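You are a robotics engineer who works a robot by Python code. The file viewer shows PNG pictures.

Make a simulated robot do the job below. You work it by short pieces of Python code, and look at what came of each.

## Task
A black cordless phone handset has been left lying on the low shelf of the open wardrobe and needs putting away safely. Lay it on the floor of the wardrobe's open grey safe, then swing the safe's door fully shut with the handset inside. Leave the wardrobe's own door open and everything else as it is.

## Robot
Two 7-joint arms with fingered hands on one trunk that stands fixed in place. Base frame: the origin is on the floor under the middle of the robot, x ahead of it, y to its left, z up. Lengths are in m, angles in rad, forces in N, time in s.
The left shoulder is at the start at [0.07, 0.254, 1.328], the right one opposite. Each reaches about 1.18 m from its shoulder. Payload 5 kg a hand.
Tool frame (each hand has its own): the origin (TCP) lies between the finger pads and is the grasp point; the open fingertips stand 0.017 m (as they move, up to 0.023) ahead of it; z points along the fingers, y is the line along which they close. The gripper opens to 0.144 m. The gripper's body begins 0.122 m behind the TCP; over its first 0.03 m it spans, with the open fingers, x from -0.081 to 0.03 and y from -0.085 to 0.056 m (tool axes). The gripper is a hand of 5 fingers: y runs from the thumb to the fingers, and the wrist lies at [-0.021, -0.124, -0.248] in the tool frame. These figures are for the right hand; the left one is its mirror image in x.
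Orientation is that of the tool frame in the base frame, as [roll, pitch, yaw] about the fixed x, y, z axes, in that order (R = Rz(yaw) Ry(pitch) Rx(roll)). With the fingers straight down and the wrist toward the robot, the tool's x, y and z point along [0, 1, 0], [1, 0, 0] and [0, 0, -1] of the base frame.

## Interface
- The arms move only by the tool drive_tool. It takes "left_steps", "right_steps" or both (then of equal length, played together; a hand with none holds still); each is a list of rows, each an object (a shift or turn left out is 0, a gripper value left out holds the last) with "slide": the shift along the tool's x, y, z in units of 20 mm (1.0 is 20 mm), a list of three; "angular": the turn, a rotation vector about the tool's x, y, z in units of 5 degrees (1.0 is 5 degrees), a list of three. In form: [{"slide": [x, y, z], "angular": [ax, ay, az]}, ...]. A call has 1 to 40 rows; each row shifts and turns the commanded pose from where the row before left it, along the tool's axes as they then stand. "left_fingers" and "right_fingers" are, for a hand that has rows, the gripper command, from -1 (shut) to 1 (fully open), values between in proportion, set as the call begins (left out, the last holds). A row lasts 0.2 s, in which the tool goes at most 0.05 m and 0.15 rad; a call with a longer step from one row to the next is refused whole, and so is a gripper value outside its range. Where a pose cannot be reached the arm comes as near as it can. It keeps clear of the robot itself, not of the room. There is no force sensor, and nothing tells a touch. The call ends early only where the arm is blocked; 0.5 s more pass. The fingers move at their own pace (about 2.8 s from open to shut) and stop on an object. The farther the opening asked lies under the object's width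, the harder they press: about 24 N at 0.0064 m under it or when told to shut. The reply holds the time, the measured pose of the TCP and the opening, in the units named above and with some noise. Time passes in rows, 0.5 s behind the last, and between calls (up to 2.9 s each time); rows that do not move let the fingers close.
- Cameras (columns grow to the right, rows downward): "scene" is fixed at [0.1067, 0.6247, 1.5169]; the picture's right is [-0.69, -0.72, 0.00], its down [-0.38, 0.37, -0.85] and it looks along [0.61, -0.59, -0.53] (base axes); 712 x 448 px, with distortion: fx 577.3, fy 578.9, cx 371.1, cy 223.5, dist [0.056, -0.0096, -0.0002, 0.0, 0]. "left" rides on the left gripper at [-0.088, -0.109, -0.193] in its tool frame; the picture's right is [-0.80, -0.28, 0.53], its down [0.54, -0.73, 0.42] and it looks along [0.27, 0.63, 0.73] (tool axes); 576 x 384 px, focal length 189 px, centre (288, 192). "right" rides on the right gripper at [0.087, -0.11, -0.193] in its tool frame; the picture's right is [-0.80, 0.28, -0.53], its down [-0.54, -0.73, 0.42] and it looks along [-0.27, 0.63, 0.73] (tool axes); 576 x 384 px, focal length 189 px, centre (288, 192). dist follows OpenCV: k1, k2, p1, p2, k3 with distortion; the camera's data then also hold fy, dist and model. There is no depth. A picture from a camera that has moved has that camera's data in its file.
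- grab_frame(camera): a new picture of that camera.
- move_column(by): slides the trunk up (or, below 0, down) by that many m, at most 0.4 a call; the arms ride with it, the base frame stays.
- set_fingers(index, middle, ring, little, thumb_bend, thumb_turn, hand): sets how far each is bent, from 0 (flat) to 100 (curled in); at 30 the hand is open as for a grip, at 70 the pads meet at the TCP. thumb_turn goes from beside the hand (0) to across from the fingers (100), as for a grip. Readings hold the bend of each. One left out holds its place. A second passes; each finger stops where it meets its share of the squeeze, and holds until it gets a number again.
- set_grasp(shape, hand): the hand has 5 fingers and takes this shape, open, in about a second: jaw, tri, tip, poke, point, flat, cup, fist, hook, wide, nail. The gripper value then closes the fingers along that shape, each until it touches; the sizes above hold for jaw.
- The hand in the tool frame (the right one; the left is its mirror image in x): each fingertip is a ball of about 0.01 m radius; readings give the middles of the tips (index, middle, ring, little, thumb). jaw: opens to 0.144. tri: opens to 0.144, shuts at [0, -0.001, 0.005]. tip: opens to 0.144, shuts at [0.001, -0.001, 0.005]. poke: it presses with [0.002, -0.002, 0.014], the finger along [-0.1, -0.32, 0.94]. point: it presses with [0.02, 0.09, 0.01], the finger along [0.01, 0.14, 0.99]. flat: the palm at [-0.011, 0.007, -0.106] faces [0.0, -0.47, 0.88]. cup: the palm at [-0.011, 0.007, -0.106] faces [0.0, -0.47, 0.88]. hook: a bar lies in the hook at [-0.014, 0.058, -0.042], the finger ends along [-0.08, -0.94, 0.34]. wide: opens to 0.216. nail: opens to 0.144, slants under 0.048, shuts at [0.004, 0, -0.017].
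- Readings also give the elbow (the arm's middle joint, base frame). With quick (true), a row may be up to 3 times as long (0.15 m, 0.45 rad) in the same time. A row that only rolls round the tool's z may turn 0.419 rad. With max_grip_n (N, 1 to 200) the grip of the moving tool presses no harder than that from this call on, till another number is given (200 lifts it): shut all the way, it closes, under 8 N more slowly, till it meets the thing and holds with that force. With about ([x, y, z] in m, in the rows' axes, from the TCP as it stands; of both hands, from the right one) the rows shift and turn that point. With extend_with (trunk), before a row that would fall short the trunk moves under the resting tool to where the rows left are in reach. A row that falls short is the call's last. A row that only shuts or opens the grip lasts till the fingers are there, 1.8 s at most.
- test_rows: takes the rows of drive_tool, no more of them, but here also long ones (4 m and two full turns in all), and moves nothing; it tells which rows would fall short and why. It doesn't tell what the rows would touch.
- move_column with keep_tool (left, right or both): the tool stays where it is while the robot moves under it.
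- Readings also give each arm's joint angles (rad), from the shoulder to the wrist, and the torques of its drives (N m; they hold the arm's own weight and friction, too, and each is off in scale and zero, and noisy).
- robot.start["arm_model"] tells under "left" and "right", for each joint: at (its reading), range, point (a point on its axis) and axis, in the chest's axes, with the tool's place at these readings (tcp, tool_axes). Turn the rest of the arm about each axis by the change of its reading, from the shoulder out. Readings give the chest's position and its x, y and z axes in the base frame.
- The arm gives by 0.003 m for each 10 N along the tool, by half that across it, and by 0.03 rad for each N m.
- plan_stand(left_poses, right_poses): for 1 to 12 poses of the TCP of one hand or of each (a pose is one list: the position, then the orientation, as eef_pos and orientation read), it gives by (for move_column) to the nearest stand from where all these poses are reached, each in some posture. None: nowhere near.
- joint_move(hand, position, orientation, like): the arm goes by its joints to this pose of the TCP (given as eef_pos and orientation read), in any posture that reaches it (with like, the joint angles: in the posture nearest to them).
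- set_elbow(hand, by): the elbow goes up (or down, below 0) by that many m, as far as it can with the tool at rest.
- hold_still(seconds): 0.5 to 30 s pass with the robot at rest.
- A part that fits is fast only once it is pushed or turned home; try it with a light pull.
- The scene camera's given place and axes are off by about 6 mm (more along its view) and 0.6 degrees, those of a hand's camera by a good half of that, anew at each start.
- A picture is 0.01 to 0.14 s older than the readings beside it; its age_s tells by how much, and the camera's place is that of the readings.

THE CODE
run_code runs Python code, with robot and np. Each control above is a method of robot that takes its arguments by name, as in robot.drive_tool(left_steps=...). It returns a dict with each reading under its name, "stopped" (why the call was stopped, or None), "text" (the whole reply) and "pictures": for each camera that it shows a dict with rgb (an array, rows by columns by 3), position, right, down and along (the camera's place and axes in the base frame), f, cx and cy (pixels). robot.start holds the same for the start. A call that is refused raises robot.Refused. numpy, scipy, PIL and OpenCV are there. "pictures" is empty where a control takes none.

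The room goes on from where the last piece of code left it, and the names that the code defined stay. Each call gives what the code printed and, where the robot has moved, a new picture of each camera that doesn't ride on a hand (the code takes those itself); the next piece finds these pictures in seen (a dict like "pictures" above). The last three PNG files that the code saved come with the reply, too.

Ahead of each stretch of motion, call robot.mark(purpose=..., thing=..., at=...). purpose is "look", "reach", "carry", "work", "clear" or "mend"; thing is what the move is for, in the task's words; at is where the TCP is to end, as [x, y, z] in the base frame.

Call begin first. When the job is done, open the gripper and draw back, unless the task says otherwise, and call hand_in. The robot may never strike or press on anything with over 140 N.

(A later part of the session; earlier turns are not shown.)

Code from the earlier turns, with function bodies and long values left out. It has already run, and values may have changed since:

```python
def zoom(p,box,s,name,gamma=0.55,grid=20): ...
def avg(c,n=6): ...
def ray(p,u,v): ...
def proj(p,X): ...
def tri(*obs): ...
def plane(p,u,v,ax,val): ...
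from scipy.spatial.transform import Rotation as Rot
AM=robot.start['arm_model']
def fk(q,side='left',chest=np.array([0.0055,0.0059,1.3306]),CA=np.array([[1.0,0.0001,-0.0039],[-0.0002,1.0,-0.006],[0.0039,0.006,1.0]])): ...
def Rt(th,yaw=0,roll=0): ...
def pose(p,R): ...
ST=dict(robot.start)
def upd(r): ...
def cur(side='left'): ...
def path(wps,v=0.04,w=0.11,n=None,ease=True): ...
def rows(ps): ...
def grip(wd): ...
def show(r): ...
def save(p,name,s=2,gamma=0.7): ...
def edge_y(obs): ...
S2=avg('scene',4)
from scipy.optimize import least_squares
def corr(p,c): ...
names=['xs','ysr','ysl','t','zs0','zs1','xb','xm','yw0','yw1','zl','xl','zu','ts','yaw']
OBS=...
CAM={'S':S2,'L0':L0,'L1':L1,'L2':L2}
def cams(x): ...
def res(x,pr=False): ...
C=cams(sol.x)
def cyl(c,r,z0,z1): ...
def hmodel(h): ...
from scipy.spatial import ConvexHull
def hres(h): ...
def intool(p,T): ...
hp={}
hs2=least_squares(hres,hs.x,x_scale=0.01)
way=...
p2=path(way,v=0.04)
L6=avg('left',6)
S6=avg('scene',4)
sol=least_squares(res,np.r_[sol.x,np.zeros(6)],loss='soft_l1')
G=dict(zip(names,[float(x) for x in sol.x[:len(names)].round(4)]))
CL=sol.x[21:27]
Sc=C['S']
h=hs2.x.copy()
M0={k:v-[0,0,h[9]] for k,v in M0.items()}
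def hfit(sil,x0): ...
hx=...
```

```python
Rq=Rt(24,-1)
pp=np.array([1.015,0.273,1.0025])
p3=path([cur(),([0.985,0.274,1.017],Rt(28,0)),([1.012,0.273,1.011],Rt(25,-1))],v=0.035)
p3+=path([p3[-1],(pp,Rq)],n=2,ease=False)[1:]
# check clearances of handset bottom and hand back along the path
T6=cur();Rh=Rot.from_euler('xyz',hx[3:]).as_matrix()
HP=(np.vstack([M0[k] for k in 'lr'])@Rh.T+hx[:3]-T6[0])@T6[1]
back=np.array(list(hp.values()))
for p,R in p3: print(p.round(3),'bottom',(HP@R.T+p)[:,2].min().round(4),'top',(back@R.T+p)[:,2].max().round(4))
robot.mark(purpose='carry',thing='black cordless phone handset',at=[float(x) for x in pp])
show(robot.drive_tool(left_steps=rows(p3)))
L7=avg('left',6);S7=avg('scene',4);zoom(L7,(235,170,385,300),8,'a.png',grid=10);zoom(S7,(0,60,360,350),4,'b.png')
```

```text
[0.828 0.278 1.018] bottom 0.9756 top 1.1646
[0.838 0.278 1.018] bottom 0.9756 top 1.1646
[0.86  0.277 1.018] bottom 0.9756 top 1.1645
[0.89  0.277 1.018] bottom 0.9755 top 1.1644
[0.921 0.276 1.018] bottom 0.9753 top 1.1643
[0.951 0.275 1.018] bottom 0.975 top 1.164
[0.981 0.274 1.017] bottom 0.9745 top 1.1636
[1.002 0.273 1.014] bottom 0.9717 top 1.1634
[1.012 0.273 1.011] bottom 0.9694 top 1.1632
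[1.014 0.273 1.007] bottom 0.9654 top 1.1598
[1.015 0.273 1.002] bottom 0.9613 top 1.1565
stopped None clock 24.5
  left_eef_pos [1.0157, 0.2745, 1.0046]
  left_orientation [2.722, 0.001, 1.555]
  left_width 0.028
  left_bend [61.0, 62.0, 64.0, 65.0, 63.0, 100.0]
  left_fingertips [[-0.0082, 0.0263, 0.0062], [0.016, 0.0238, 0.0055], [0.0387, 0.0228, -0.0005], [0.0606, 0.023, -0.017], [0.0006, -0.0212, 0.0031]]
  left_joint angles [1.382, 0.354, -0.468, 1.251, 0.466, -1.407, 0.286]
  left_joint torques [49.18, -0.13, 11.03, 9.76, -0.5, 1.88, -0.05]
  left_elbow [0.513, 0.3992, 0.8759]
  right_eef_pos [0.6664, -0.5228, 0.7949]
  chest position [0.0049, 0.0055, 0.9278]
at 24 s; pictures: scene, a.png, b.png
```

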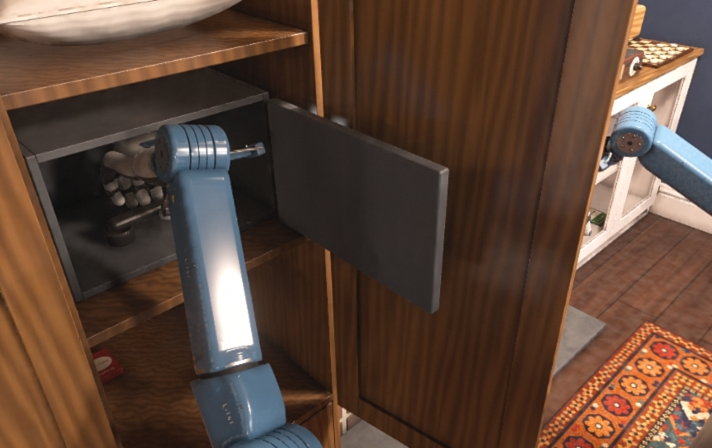

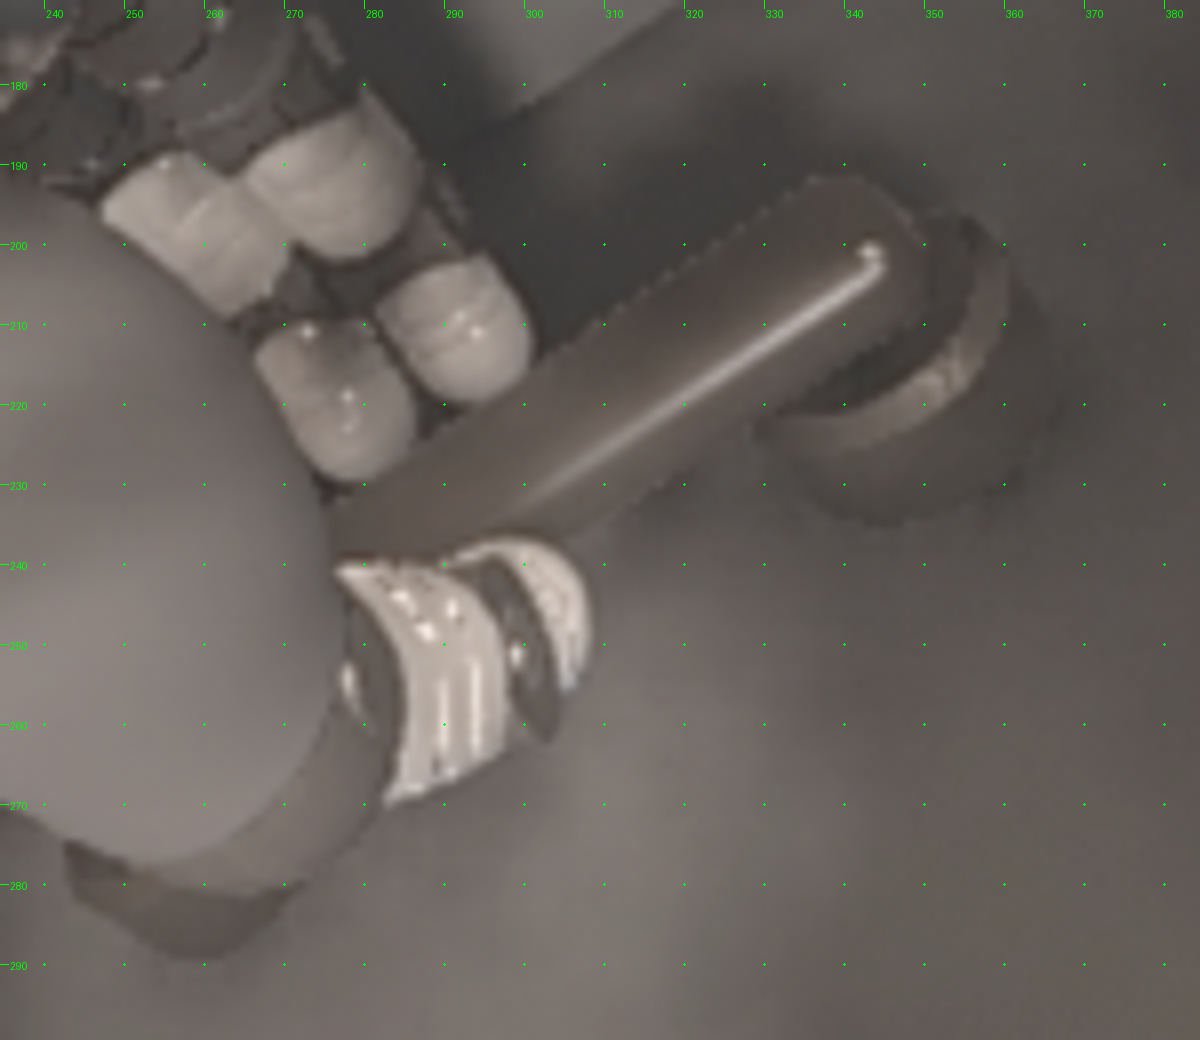

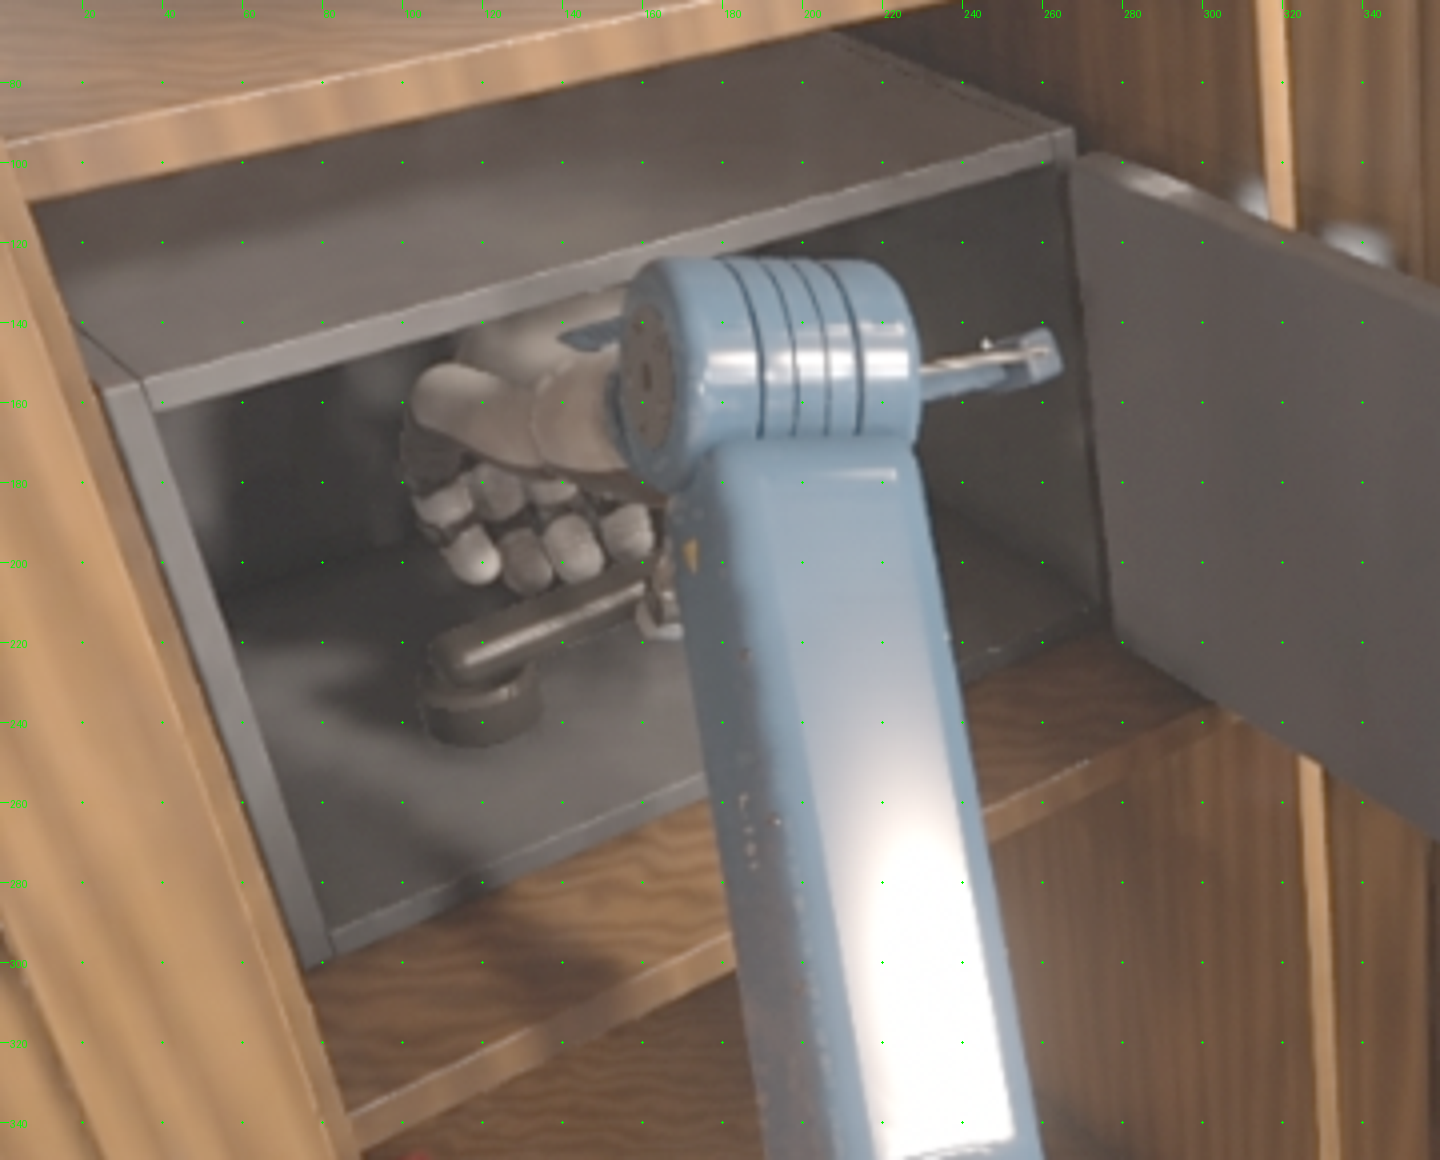

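```python
robot.mark(purpose='clear',thing='black cordless phone handset',at=[0.80,0.27,1.04])
show(robot.drive_tool(left_steps=[{'slide':[0,0,0]}],left_fingers=grip(0.08)))
L8=avg('left',4);zoom(L8,(235,170,385,300),6,'a.png',grid=10)
zoom(S2,(400,150,470,330),6,'b.png',grid=10)
zoom(S2,(250,80,320,240),6,'c.png',grid=10)
```

```text
stopped None clock 26.3
  left_eef_pos [1.0156, 0.274, 1.0005]
  left_orientation [2.724, 0.002, 1.556]
  left_width 0.0783
  left_bend [48.0, 48.0, 48.0, 48.0, 49.0, 100.0]
  left_fingertips [[-0.009, 0.0501, 0.0062], [0.0158, 0.0501, 0.0048], [0.039, 0.0511, 0.0004], [0.0599, 0.054, -0.0164], [0.0008, -0.0497, 0.0038]]
  left_joint angles [1.377, 0.356, -0.466, 1.255, 0.466, -1.403, 0.288]
  left_joint torques [53.23, 0.25, 12.97, 11.43, -0.79, 2.51, -0.1]
  left_elbow [0.51, 0.4044, 0.8706]
  right_eef_pos [0.6667, -0.5227, 0.7949]
  chest position [0.0053, 0.0055, 0.9277]
at 26 s; pictures: scene, a.png, b.png, c.png
```

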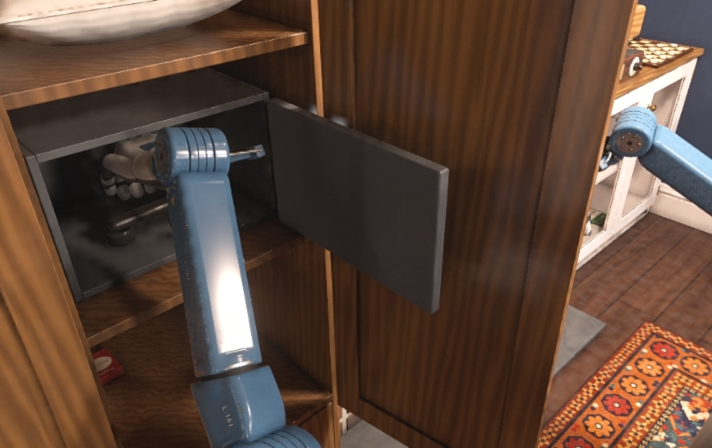

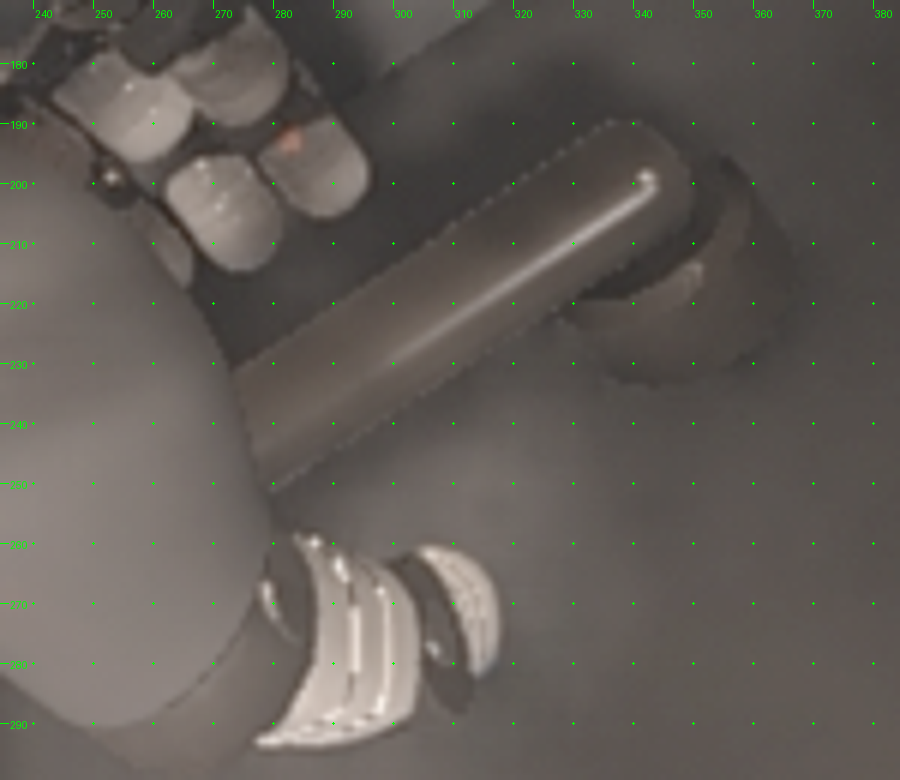

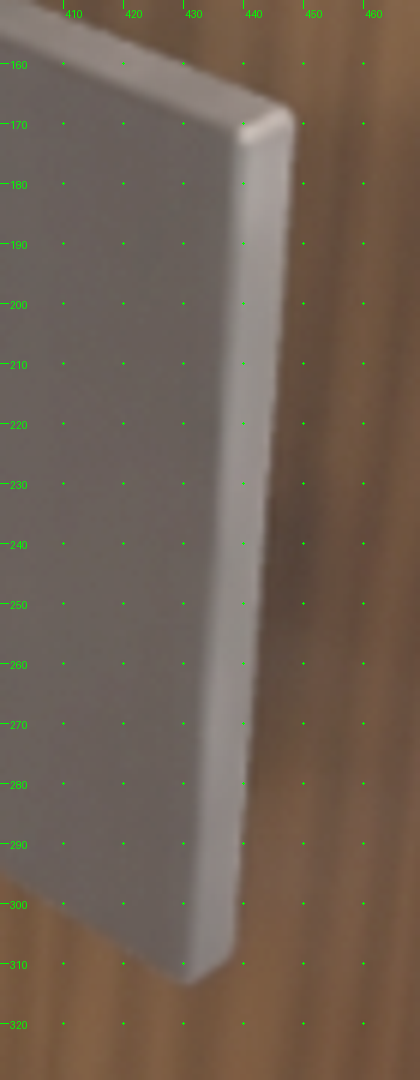

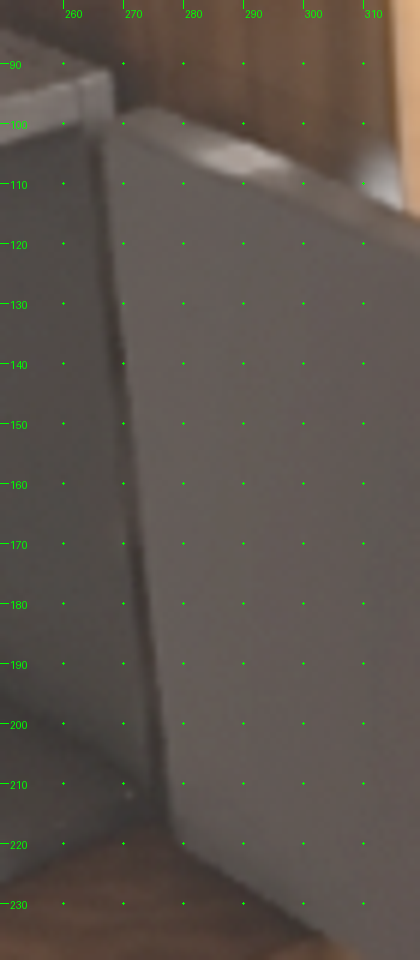

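```python
print('hinge top inner',tri((Sc,267,100),(C['L0'],457,37),(C['L1'],321.5,111.5)))
print('hinge bot inner',tri((Sc,278,220.5),(C['L0'],447,125.5),(C['L1'],374,194),(C['L6'],414,173)))
print('hinge top outer',tri((Sc,275,97),(C['L0'],467,29)))
for z in (1.185,1.188):
    print(z,'top free inner',plane(Sc,438.7,171.5,2,z),'outer',plane(Sc,448.5,166.8,2,z),'hinge',plane(Sc,267,100,2,z),plane(Sc,275,97,2,z))
for z in (0.953,0.956):
    print(z,'bot free inner',plane(Sc,430,314.5,2,z),'outer',plane(Sc,438.5,309,2,z),plane(C['L1'],575,256,2,z),plane(C['L6'],575,263,2,z),plane(C['L0'],575,205,2,z))
print('wardrobe door bottom',tri((Sc,337,404),(C['L0'],468,207),(C['L2'],431,208)))
zb=tri((Sc,337,404),(C['L0'],468,207),(C['L2'],431,208))[0][2]
print(plane(C['L2'],575,229,2,zb),plane(C['L0'],575,275,2,zb),plane(Sc,407,447,2,zb),plane(C['L1'],575,371,2,zb))
for uv in [(637,0),(535,445)]:
    o,d=ray(Sc,*uv); print(uv,[ (o+d*(y-o[1])/d[1]).round(3) for y in (0.02,0.0,-0.02)])
```

```text
hinge top inner (array([0.8902, 0.1065, 1.188 ]), [0.0006, 0.0003, 0.0007])
hinge bot inner (array([0.8877, 0.1096, 0.9584]), [0.0009, 0.003, 0.0015, 0.001])
hinge top outer (array([0.8915, 0.0884, 1.1884]), [0.0001, 0.0001])
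1.185 top free inner [0.5237 0.0997 1.185 ] outer [0.5237 0.0802 1.185 ] hinge [0.8969 0.1013 1.185 ] [0.8997 0.0829 1.185 ]
1.188 top free inner [0.52   0.1044 1.188 ] outer [0.5199 0.0851 1.188 ] hinge [0.8897 0.106  1.188 ] [0.8925 0.0878 1.188 ]
0.953 bot free inner [0.5192 0.1041 0.953 ] outer [0.5185 0.0855 0.953 ] [0.5941 0.1062 0.953 ] [0.7264 0.1068 0.953 ] [0.6131 0.1022 0.953 ]
0.956 bot free inner [0.517  0.1069 0.956 ] outer [0.5163 0.0883 0.956 ] [0.5927 0.1083 0.956 ] [0.725  0.1083 0.956 ] [0.6129 0.1039 0.956 ]
wardrobe door bottom (array([0.7912, 0.0677, 0.5117]), [0.001, 0.0036, 0.0028])
[0.6308 0.042  0.5117] [0.4947 0.01   0.5117] [0.6092 0.0387 0.5117] [0.6819 0.0558 0.5117]
(637, 0) [array([0.357, 0.02 , 1.401]), array([0.366, 0.   , 1.397]), array([ 0.374, -0.02 ,  1.393])]
(535, 445) [array([0.36 , 0.02 , 0.735]), array([0.368, 0.   , 0.709]), array([ 0.377, -0.02 ,  0.683])]
at 26 s; pictures: none, as the robot has not moved
```

```python
HG=np.array([0.895,0.086]);TIP=np.array([-0.0199,0.0886,0.0001]);FD=np.array([-0.01,0.14,0.99]);FD/=np.linalg.norm(FD)
def tip_on(phi,r,z,off=0.009):
    f=np.radians(phi);return np.r_[HG+r*np.array([-np.sin(f),np.cos(f)])+off*np.array([-np.cos(f),-np.sin(f)]),z]
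def Rf(th,yaw,rho): return Rt(th,yaw)@Rot.from_rotvec(FD*np.radians(rho)).as_matrix()
def tp(tip,R): return (np.array(tip)-R@TIP,R)
def ik(p,R,q0):
    lo,hi=np.array(AM['left']['range']).T;ch=np.array(ST['chest position'])+[0.005,0.008,-0.004]
    def f(q):
        a,B,_=fk(q,chest=ch);return np.r_[(a-p)*100,Rot.from_matrix(B.T@R).as_rotvec()*30,(q-q0)*0.1]
    s=least_squares(f,np.clip(q0,lo+1e-3,hi-1e-3),bounds=(lo,hi));return s.x,np.abs(s.fun[:6]).max(),fk(s.x,chest=ch)[2]
out=[cur(),([1.003,0.274,1.021],Rt(32,0)),([0.94,0.272,1.026],Rt(35,0)),([0.83,0.268,1.035],Rt(36,-2)),([0.64,0.25,1.12],Rt(36,-10))]
for th,yaw,rho in [(35,-12,0),(35,-12,-20),(35,-12,20),(40,-15,-20),(45,-15,-25),(30,-15,-20)]:
    R=Rf(th,yaw,rho);st=np.array([0.553,0.063,1.155]);pre_t=st-0.065*(R@FD)
    W=out+[tp([0.53,0.15,1.215],R),tp(pre_t,R),tp(st,R)]+[tp(tip_on(ph,0.34,1.155),R) for ph in (80,65,50)]+[tp(tip_on(25,0.32,1.155),Rf(45,5,0)),tp(tip_on(0,0.29,1.155),Rf(50,15,0))]
    q=np.array(ST['left_joint angles'])
    print('==',th,yaw,rho)
    for i,(p,Rw) in enumerate(W):
        q,e,J=ik(np.array(p),Rw,q)
        if i in(6,7): print(q.round(2),round(e,2),'elbow',J[3].round(2),'wrist',J[5].round(2),'cam',(p+Rw@[-0.088,-0.109,-0.193]).round(2))
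    print(robot.test_rows(left_steps=rows([(np.array(p),R_) for p,R_ in W]))['text'][:330])
```

```text
== 35 -12 0
[ 2.02  0.64 -0.71  2.4   1.35 -2.01  1.35] 0.0 elbow [0.41 0.52 1.11] wrist [0.21 0.18 1.28] cam [0.23 0.06 1.25]
[ 1.91  0.67 -0.78  2.45  1.21 -1.94  1.34] 0.0 elbow [0.43 0.53 1.07] wrist [0.25 0.17 1.24] cam [0.27 0.05 1.2 ]
every row is in reach
left fingertips at the last pose, as now bent (base frame): [[0.864, 0.38, 1.123], [0.857, 0.404, 1.123], [0.848, 0.426, 1.128], [0.832, 0.443, 1.141], [0.798, 0.372, 1.048]]
== 35 -12 -20
[ 2.28  0.62 -0.99  2.37  1.44 -2.01  1.83] 0.0 elbow [0.36 0.51 1.2 ] wrist [0.19 0.12 1.28] cam [0.24 0.01 1.27]
[ 2.19  0.62 -1.08  2.42  1.3  -1.96  1.86] 0.0 elbow [0.39 0.51 1.17] wrist [0.24 0.11 1.24] cam [ 0.29 -0.    1.22]
every row is in reach
left fingertips at the last pose, as now bent (base frame): [[0.864, 0.381, 1.123], [0.857, 0.404, 1.123], [0.848, 0.426, 1.128], [0.832, 0.443, 1.141], [0.798, 0.372, 1.048]]
== 35 -12 20
[ 1.8   0.59 -0.45  2.35  1.34 -2.01  0.85] 0.0 elbow [0.45 0.51 1.04] wrist [0.24 0.23 1.3 ] cam [0.23 0.13 1.24]
[ 1.67  0.62 -0.5   2.4   1.21 -1.92  0.81] 0.0 elbow [0.46 0.52 0.99] wrist [0.28 0.22 1.25] cam [0.28 0.12 1.19]
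every row is in reach
left fingertips at the last pose, as now bent (base frame): [[0.864, 0.38, 1.123], [0.857, 0.404, 1.123], [0.848, 0.426, 1.128], [0.832, 0.443, 1.141], [0.798, 0.372, 1.048]]
== 40 -15 -20
[ 2.19  0.64 -0.92  2.46  1.34 -2.01  1.82] 0.0 elbow [0.38 0.52 1.17] wrist [0.19 0.14 1.25] cam [0.23 0.02 1.25]
[ 2.09  0.65 -1.02  2.5   1.18 -1.96  1.82] 0.0 elbow [0.4  0.52 1.13] wrist [0.23 0.13 1.21] cam [0.28 0.01 1.2 ]
left hand would fall short: row 8, 9 (row 8: joint 4 at its end (1 is at the shoulder); short by 0.049 m and 0.0 rad; another posture of the arm reaches the last pose; with extend_with the robot looks for a place from which the rows are in reach)
left fingertips at the last pose, as now bent (base frame): [[0.864, 0.381, 1.123],
== 45 -15 -25
[ 2.26  0.63 -1.01  2.51  1.29 -2.01  1.99] 0.18 elbow [0.37 0.51 1.19] wrist [0.18 0.12 1.22] cam [0.23 0.01 1.23]
[ 2.15  0.62 -1.12  2.51  1.12 -1.97  1.98] 0.48 elbow [0.4  0.5  1.15] wrist [0.23 0.11 1.19] cam [ 0.28 -0.    1.19]
left hand would fall short: row 6, 7, 8, 9, 10 (row 6: joint 4, 6 at its end (1 is at the shoulder); short by 0.06 m and 0.0 rad; another posture of the arm reaches the last pose; with extend_with the robot looks for a place from which the rows are in reach)
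left fingertips at the last pose, as now bent (base frame): [[0.864, 0.
== 30 -15 -20
[ 2.23  0.63 -0.92  2.3   1.49 -2.01  1.72] 0.0 elbow [0.38 0.51 1.18] wrist [0.21 0.13 1.31] cam [0.25 0.02 1.3 ]
[ 2.13  0.63 -1.    2.37  1.37 -1.96  1.75] 0.0 elbow [0.4  0.51 1.15] wrist [0.25 0.12 1.26] cam [0.29 0.01 1.24]
every row is in reach
left fingertips at the last pose, as now bent (base frame): [[0.864, 0.38, 1.123], [0.857, 0.404, 1.123], [0.848, 0.426, 1.127], [0.832, 0.443, 1.141], [0.798, 0.372, 1.048]]
at 26 s; pictures: scene
```

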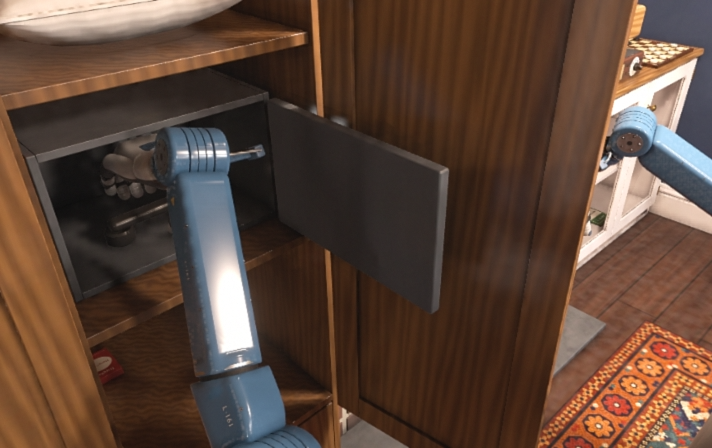

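```python
q1=np.array([1.2,0.6,-0.3,2.2,0.8,-1.6,0.4])
for th in (30,38,46):
  for yaw in (-12,-20):
    for rho in (20,35,50):
        R=Rf(th,yaw,rho);st=np.array([0.553,0.063,1.155]);pre_t=st-0.045*(R@FD)+[0,0,0.01]
        q,e,J=ik(*tp(pre_t,R),q1);q2,e2,J2=ik(*tp(st,R),q)
        print(th,yaw,rho,q.round(2),q2.round(2),round(max(e,e2),2),'wrist',J2[5].round(2),'elb',J2[3].round(2))
```

```text
30 -12 20 [ 1.82  0.58 -0.49  2.27  1.37 -2.01  0.83] [ 1.71  0.61 -0.52  2.34  1.3  -1.95  0.82] 0.0 wrist [0.29 0.22 1.28] elb [0.46 0.51 1.01]
30 -12 35 [ 1.74  0.53 -0.37  2.19  1.4  -2.01  0.5 ] [ 1.62  0.56 -0.39  2.26  1.34 -1.95  0.47] 0.0 wrist [0.32 0.25 1.3 ] elb [0.48 0.49 0.97]
30 -12 50 [ 1.7   0.49 -0.31  2.09  1.46 -2.01  0.19] [ 1.59  0.51 -0.32  2.16  1.4  -1.96  0.16] 0.0 wrist [0.36 0.27 1.32] elb [0.49 0.48 0.96]
30 -20 20 [ 1.69  0.53 -0.33  2.24  1.38 -2.01  0.66] [ 1.57  0.55 -0.35  2.31  1.3  -1.95  0.64] 0.0 wrist [0.31 0.26 1.28] elb [0.48 0.49 0.96]
30 -20 35 [ 1.65  0.52 -0.27  2.15  1.45 -1.96  0.35] [ 1.53  0.53 -0.29  2.22  1.38 -1.91  0.32] 0.0 wrist [0.35 0.28 1.3 ] elb [0.48 0.49 0.94]
30 -20 50 [ 1.64  0.49 -0.25  2.04  1.52 -1.96  0.05] [ 1.53  0.5  -0.26  2.11  1.46 -1.91  0.02] 0.0 wrist [0.39 0.3  1.32] elb [0.49 0.47 0.94]
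38 -12 20 [ 1.74  0.57 -0.43  2.39  1.24 -2.01  0.81] [ 1.62  0.59 -0.46  2.44  1.14 -1.94  0.78] 0.0 wrist [0.28 0.22 1.24] elb [0.47 0.51 0.97]
38 -12 35 [ 1.66  0.54 -0.32  2.32  1.3  -1.98  0.47] [ 1.55  0.56 -0.34  2.36  1.22 -1.91  0.43] 0.0 wrist [0.3  0.25 1.26] elb [0.48 0.5  0.94]
38 -12 50 [ 1.65  0.54 -0.29  2.21  1.4  -1.93  0.17] [ 1.54  0.55 -0.31  2.26  1.32 -1.87  0.12] 0.0 wrist [0.34 0.27 1.29] elb [0.48 0.5  0.94]
38 -20 20 [ 1.61  0.55 -0.27  2.37  1.28 -1.95  0.64] [ 1.49  0.56 -0.3   2.41  1.18 -1.89  0.61] 0.0 wrist [0.3  0.26 1.24] elb [0.48 0.5  0.92]
38 -20 35 [ 1.58  0.57 -0.24  2.27  1.38 -1.87  0.33] [ 1.46  0.57 -0.26  2.32  1.3  -1.81  0.29] 0.0 wrist [0.33 0.29 1.26] elb [0.47 0.5  0.91]
38 -20 50 [ 1.58  0.54 -0.22  2.16  1.47 -1.86  0.02] [ 1.47  0.54 -0.23  2.21  1.4  -1.8  -0.02] 0.0 wrist [0.37 0.3  1.29] elb [0.48 0.49 0.91]
46 -12 20 [ 1.64  0.54 -0.37  2.51  1.09 -2.01  0.77] [ 1.52  0.54 -0.4   2.51  0.97 -1.95  0.7 ] 0.5 wrist [0.27 0.22 1.2 ] elb [0.48 0.49 0.93]
46 -12 35 [ 1.6   0.57 -0.29  2.43  1.2  -1.9   0.45] [ 1.47  0.59 -0.33  2.46  1.1  -1.82  0.4 ] 0.0 wrist [0.29 0.26 1.22] elb [0.47 0.51 0.92]
46 -12 50 [ 1.59  0.59 -0.27  2.33  1.32 -1.83  0.14] [ 1.47  0.6  -0.29  2.36  1.24 -1.77  0.09] 0.0 wrist [0.32 0.28 1.25] elb [0.47 0.51 0.92]
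46 -20 20 [ 1.51  0.58 -0.24  2.48  1.17 -1.87  0.62] [ 1.39  0.58 -0.28  2.51  1.06 -1.79  0.57] 0.0 wrist [0.29 0.26 1.19] elb [0.47 0.51 0.88]
46 -20 35 [ 1.49  0.61 -0.2   2.39  1.29 -1.76  0.3 ] [ 1.37  0.61 -0.23  2.41  1.2  -1.7   0.25] 0.0 wrist [0.32 0.29 1.22] elb [0.46 0.52 0.88]
46 -20 50 [ 1.5   0.59 -0.18  2.28  1.4  -1.75 -0.01] [ 1.39  0.58 -0.2   2.3   1.32 -1.69 -0.06] 0.0 wrist [0.35 0.31 1.25] elb [0.47 0.51 0.88]
at 26 s; pictures: none, as the robot has not moved
```

```python
Rd=Rf(38,-14,35)
out=[cur(),([1.005,0.274,1.02],Rt(31,-1)),([0.95,0.273,1.026],Rt(35,0)),([0.84,0.27,1.032],Rt(37,-1)),([0.62,0.26,1.11],Rf(38,-10,20))]
po=path(out,v=0.04,w=0.08)
tips=np.array(ST['left_fingertips'])
for p,R in po[:9]: print(p.round(3),'index',(p+R@tips[0]).round(3)[[0,2]],'thumb z',(p+R@tips[4])[2].round(3),'top',(back@R.T+p)[:,2].max().round(3))
t=robot.test_rows(left_steps=rows(po))['text'];print(t)
if t.startswith('every row is in reach'):
    robot.mark(purpose='clear',thing='black cordless phone handset',at=[0.62,0.26,1.11])
    r=robot.drive_tool(left_steps=rows(po));upd(r);print(r['stopped'])
    if r['stopped'] is None:
        robot.mark(purpose='reach',thing="safe's door",at=[float(x) for x in tp([0.553,0.063,1.155],Rd)[0]])
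        show(robot.set_grasp(shape='point',hand='left'))
    L9=avg('left',6);S9=avg('scene',4);save(L9,'a.png');save(S9,'b.png')
```

```text
[1.016 0.274 1.   ] index [1.064 1.015] thumb z 0.977 top 1.155
[1.015 0.274 1.006] index [1.063 1.022] thumb z 0.981 top 1.157
[1.011 0.274 1.015] index [1.058 1.034] thumb z 0.988 top 1.16
[0.994 0.274 1.022] index [1.04  1.044] thumb z 0.992 top 1.162
[0.951 0.273 1.026] index [0.995 1.05 ] thumb z 0.994 top 1.164
[0.912 0.272 1.028] index [0.956 1.053] thumb z 0.996 top 1.166
[0.873 0.271 1.03 ] index [0.917 1.055] thumb z 0.997 top 1.167
[0.836 0.27  1.032] index [0.879 1.058] thumb z 0.999 top 1.169
[0.799 0.269 1.038] index [0.842 1.063] thumb z 1.005 top 1.174
every row is in reach
left fingertips at the last pose, as now bent (base frame): [[0.654, 0.227, 1.133], [0.664, 0.25, 1.14], [0.67, 0.27, 1.15], [0.67, 0.288, 1.17], [0.589, 0.282, 1.08]]
None
stopped None clock 31.2
  left_eef_pos [0.6204, 0.2586, 1.1108]
  left_orientation [2.505, -0.247, 1.155]
  left_width 0.0
  left_bend [25.0, 97.0, 98.0, 97.0, 96.0, 59.0]
  left_fingertips [[-0.0204, 0.0939, -0.0032], [0.0145, -0.0118, -0.0756], [0.0356, -0.0136, -0.085], [0.0513, -0.0145, -0.0879], [-0.0253, 0.0472, -0.0388]]
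  left_joint angles [1.321, 0.77, -0.246, 2.246, 1.082, -1.717, 0.358]
  left_joint torques [32.04, 2.94, 12.17, -4.74, -1.93, 2.57, 0.04]
  left_elbow [0.4115, 0.5709, 0.8707]
  right_eef_pos [0.6668, -0.5226, 0.7948]
  chest position [0.0024, 0.0061, 0.9276]
at 31 s; pictures: scene, a.png, b.png
```

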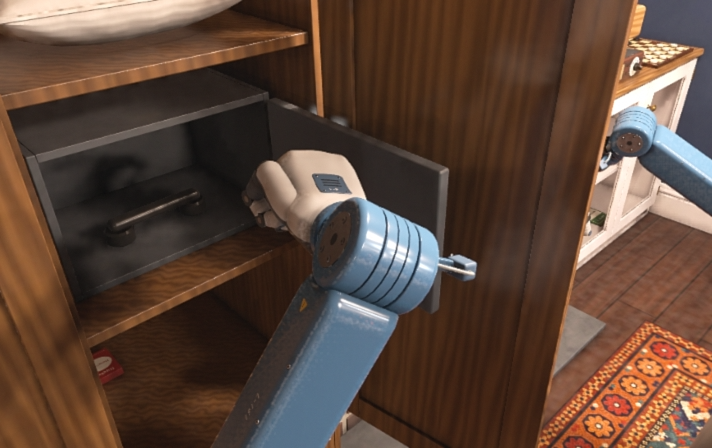

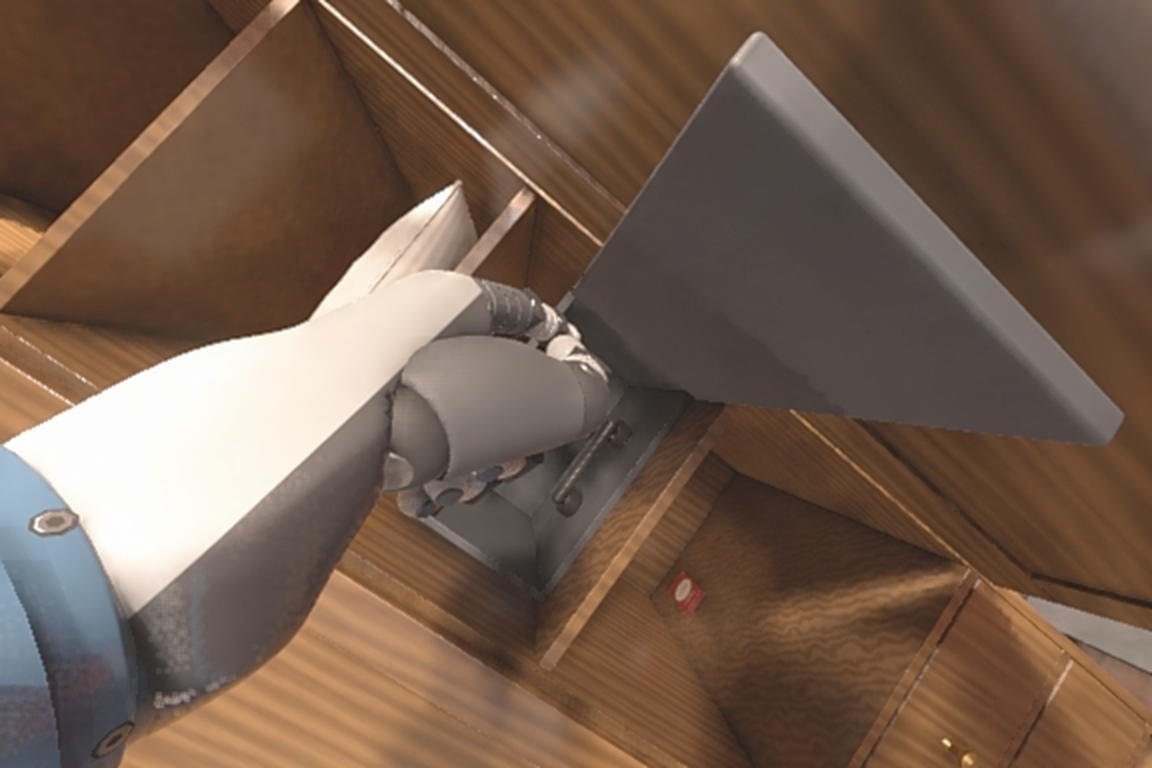

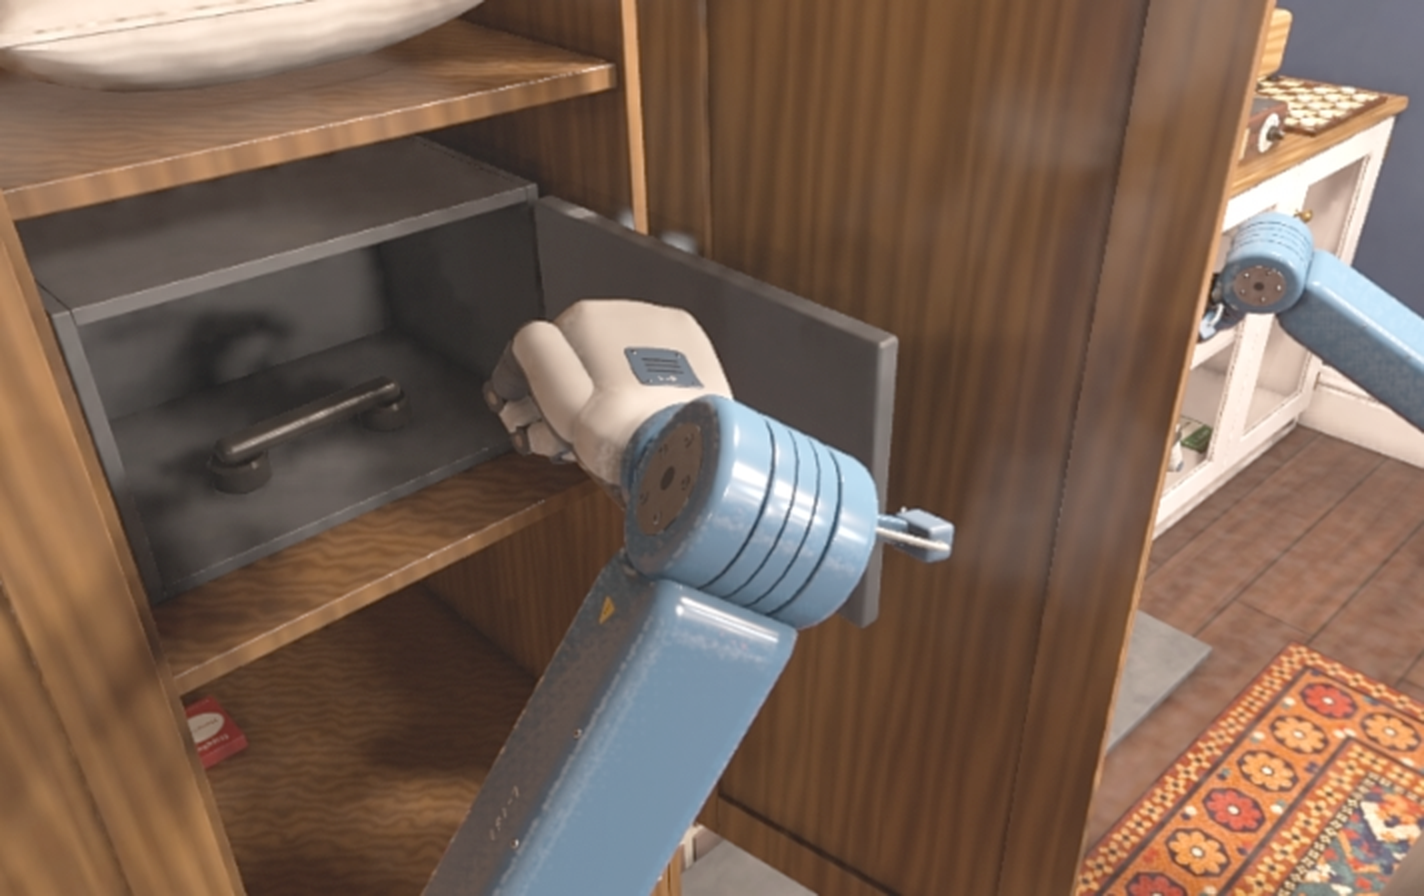

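```python
C['L9']=corr(L9,CL)
print('free top outer',tri((Sc,448.5,166.8),(C['L9'],380.5,14)),'inner',tri((Sc,438.7,171.5),(C['L9'],365,31)))
print('handset cups',tri((Sc,120.5,237),(C['L9'],284,251)),tri((Sc,192.5,206),(C['L9'],309,216.5)))
TIP=np.array([-0.0204,0.0939,-0.0032])
HAND={'tip':(TIP,.011),'dip':(np.array([-0.019,0.089,-0.028]),.011),'pip':(np.array([-0.017,0.08,-0.055]),.012),'prox':(np.array([-0.014,0.06,-0.085]),.013),'thumb':(np.array([-0.0253,0.0472,-0.0388]),.012),'thumb2':(np.array([-0.028,0.02,-0.045]),.014),'mid':(np.array([0.015,0.025,-0.055]),.013),'lit':(np.array([0.06,0.02,-0.07]),.013),'kn':(np.array([0.068,0.03,-0.11]),.016),'cam':(np.array([-0.088,-0.109,-0.193]),.025)}
def boxd(X,lo,hi): return np.linalg.norm(np.maximum(0,np.maximum(np.array(lo)-X,X-np.array(hi))))
def doord(X,phi):
    f=np.radians(phi);d=np.array([-np.sin(f),np.cos(f)]);n=np.array([-np.cos(f),-np.sin(f)]);e=X[:2]-HG
    return boxd(np.array([e@d,e@n,X[2]]),[0.004,-0.02,0.955],[0.376,-0.001,1.188])
def clear(p,R,phi=90):
    o={}
    D={k:doord(p+R@v,phi)-r for k,(v,r) in HAND.items()}
    k=min(D,key=D.get);o['door']=(k,round(float(D[k]),3))
    D2={k:v for k,v in D.items() if k not in('tip','dip','pip')};k=min(D2,key=D2.get);o['rest']=(k,round(float(D2[k]),3))
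    def env(X): return min(boxd(X,[0.795,0.485,0],[1.4,1.0,2]),boxd(X,[0.824,0,1.284],[1.4,0.5,1.301]),(X[1]-(0.066-(0.79-X[0])*0.16)) if X[0]>0.33 else 1)
    E={k:env(p+R@v)-r for k,(v,r) in HAND.items()};k=min(E,key=E.get);o['env']=(k,round(float(E[k]),3))
    return o
st=np.array([0.547,0.064,1.152]);pre_t=np.array([0.522,0.07,1.208])
pa=path([cur(),tp([0.565,0.16,1.208],Rf(38,-13,30)),tp(pre_t,Rd)],v=0.03,w=0.08)
pb=path([tp(pre_t,Rd),tp(st,Rd)],n=4)
for p,R in pa+pb[1:]: print((p+R@TIP).round(3),clear(p,R))
print(robot.test_rows(left_steps=rows(pa+pb[1:]))['text'])
```

```text
free top outer (array([0.5219, 0.0828, 1.1865]), [0.0002, 0.0002]) inner (array([0.5206, 0.1037, 1.1875]), [0.0001, 0.0001])
handset cups (array([1.0079, 0.3495, 0.9772]), [0.0027, 0.0027]) (array([1.0208, 0.2071, 0.9753]), [0.0021, 0.0021])
[0.674 0.198 1.162] {'door': ('tip', 0.081), 'rest': ('thumb', 0.099), 'env': ('tip', 0.139)}
[0.662 0.196 1.168] {'door': ('tip', 0.079), 'rest': ('thumb', 0.098), 'env': ('tip', 0.139)}
[0.639 0.191 1.18 ] {'door': ('tip', 0.074), 'rest': ('thumb', 0.095), 'env': ('tip', 0.138)}
[0.608 0.181 1.195] {'door': ('tip', 0.065), 'rest': ('thumb', 0.089), 'env': ('tip', 0.133)}
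[0.582 0.17  1.205] {'door': ('tip', 0.055), 'rest': ('thumb', 0.081), 'env': ('tip', 0.126)}
[0.562 0.158 1.208] {'door': ('tip', 0.045), 'rest': ('thumb', 0.072), 'env': ('tip', 0.117)}
[0.545 0.137 1.209] {'door': ('tip', 0.026), 'rest': ('thumb', 0.058), 'env': ('tip', 0.099)}
[0.532 0.107 1.209] {'door': ('tip', 0.01), 'rest': ('thumb', 0.042), 'env': ('tip', 0.071)}
[0.525 0.082 1.208] {'door': ('tip', 0.01), 'rest': ('thumb', 0.038), 'env': ('tip', 0.048)}
[0.522 0.07  1.208] {'door': ('tip', 0.015), 'rest': ('thumb', 0.039), 'env': ('tip', 0.036)}
[0.526 0.069 1.199] {'door': ('tip', 0.01), 'rest': ('thumb', 0.032), 'env': ('tip', 0.034)}
[0.534 0.067 1.18 ] {'door': ('dip', 0.006), 'rest': ('thumb', 0.022), 'env': ('tip', 0.031)}
[0.543 0.065 1.161] {'door': ('dip', 0.005), 'rest': ('thumb', 0.013), 'env': ('tip', 0.028)}
[0.547 0.064 1.152] {'door': ('pip', 0.0), 'rest': ('thumb', 0.009), 'env': ('tip', 0.026)}
every row is in reach
left fingertips at the last pose, as now bent (base frame): [[0.547, 0.065, 1.152], [0.468, 0.17, 1.17], [0.473, 0.186, 1.185], [0.48, 0.199, 1.194], [0.497, 0.097, 1.153]]
at 31 s; pictures: scene
```

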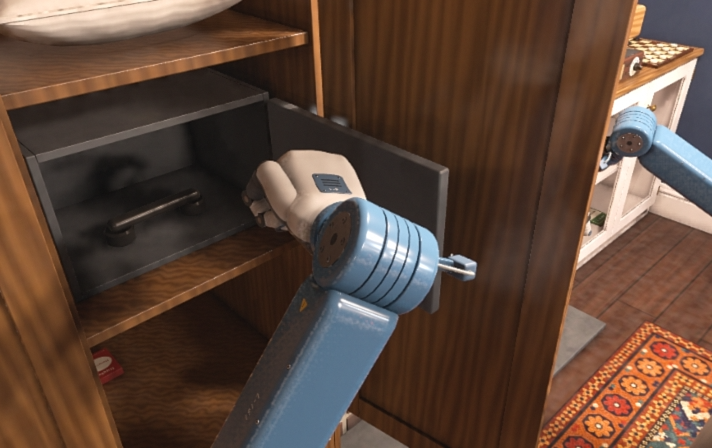

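```python
st=np.array([0.548,0.058,1.152]);pre_t=np.array([0.524,0.062,1.212])
pa=path([cur(),tp([0.565,0.16,1.212],Rf(38,-13,30)),tp(pre_t,Rd)],v=0.03,w=0.08)
show(robot.drive_tool(left_steps=rows(pa)))
p,R=cur();print('tip',p+R@np.array(ST['left_fingertips'][0]))
L10=avg('left',6);S10=avg('scene',4);save(L10,'a.png');zoom(L10,(240,110,480,320),5,'b.png',grid=10);zoom(S10,(360,100,560,330),5,'c.png')
```

```text
stopped None clock 33.6
  left_eef_pos [0.4895, 0.1439, 1.1707]
  left_orientation [2.582, -0.427, 0.872]
  left_width 0.1362
  left_bend [28.0, 100.0, 100.0, 100.0, 98.0, 87.0]
  left_fingertips [[-0.0193, 0.0896, 0.0002], [0.0144, -0.0102, -0.0811], [0.0355, -0.0138, -0.0886], [0.0532, -0.0132, -0.0944], [-0.026, 0.0425, -0.0382]]
  left_joint angles [1.759, 0.719, -0.489, 2.29, 1.403, -1.738, 0.482]
  left_joint torques [28.19, -1.67, 11.93, -10.01, -2.6, 1.86, 0.07]
  left_elbow [0.4189, 0.5511, 1.0239]
  right_eef_pos [0.6666, -0.5227, 0.7947]
  chest position [0.0026, 0.0061, 0.9288]
tip [0.52378988 0.06650694 1.20584553]
at 34 s; pictures: scene, a.png, b.png, c.png
```

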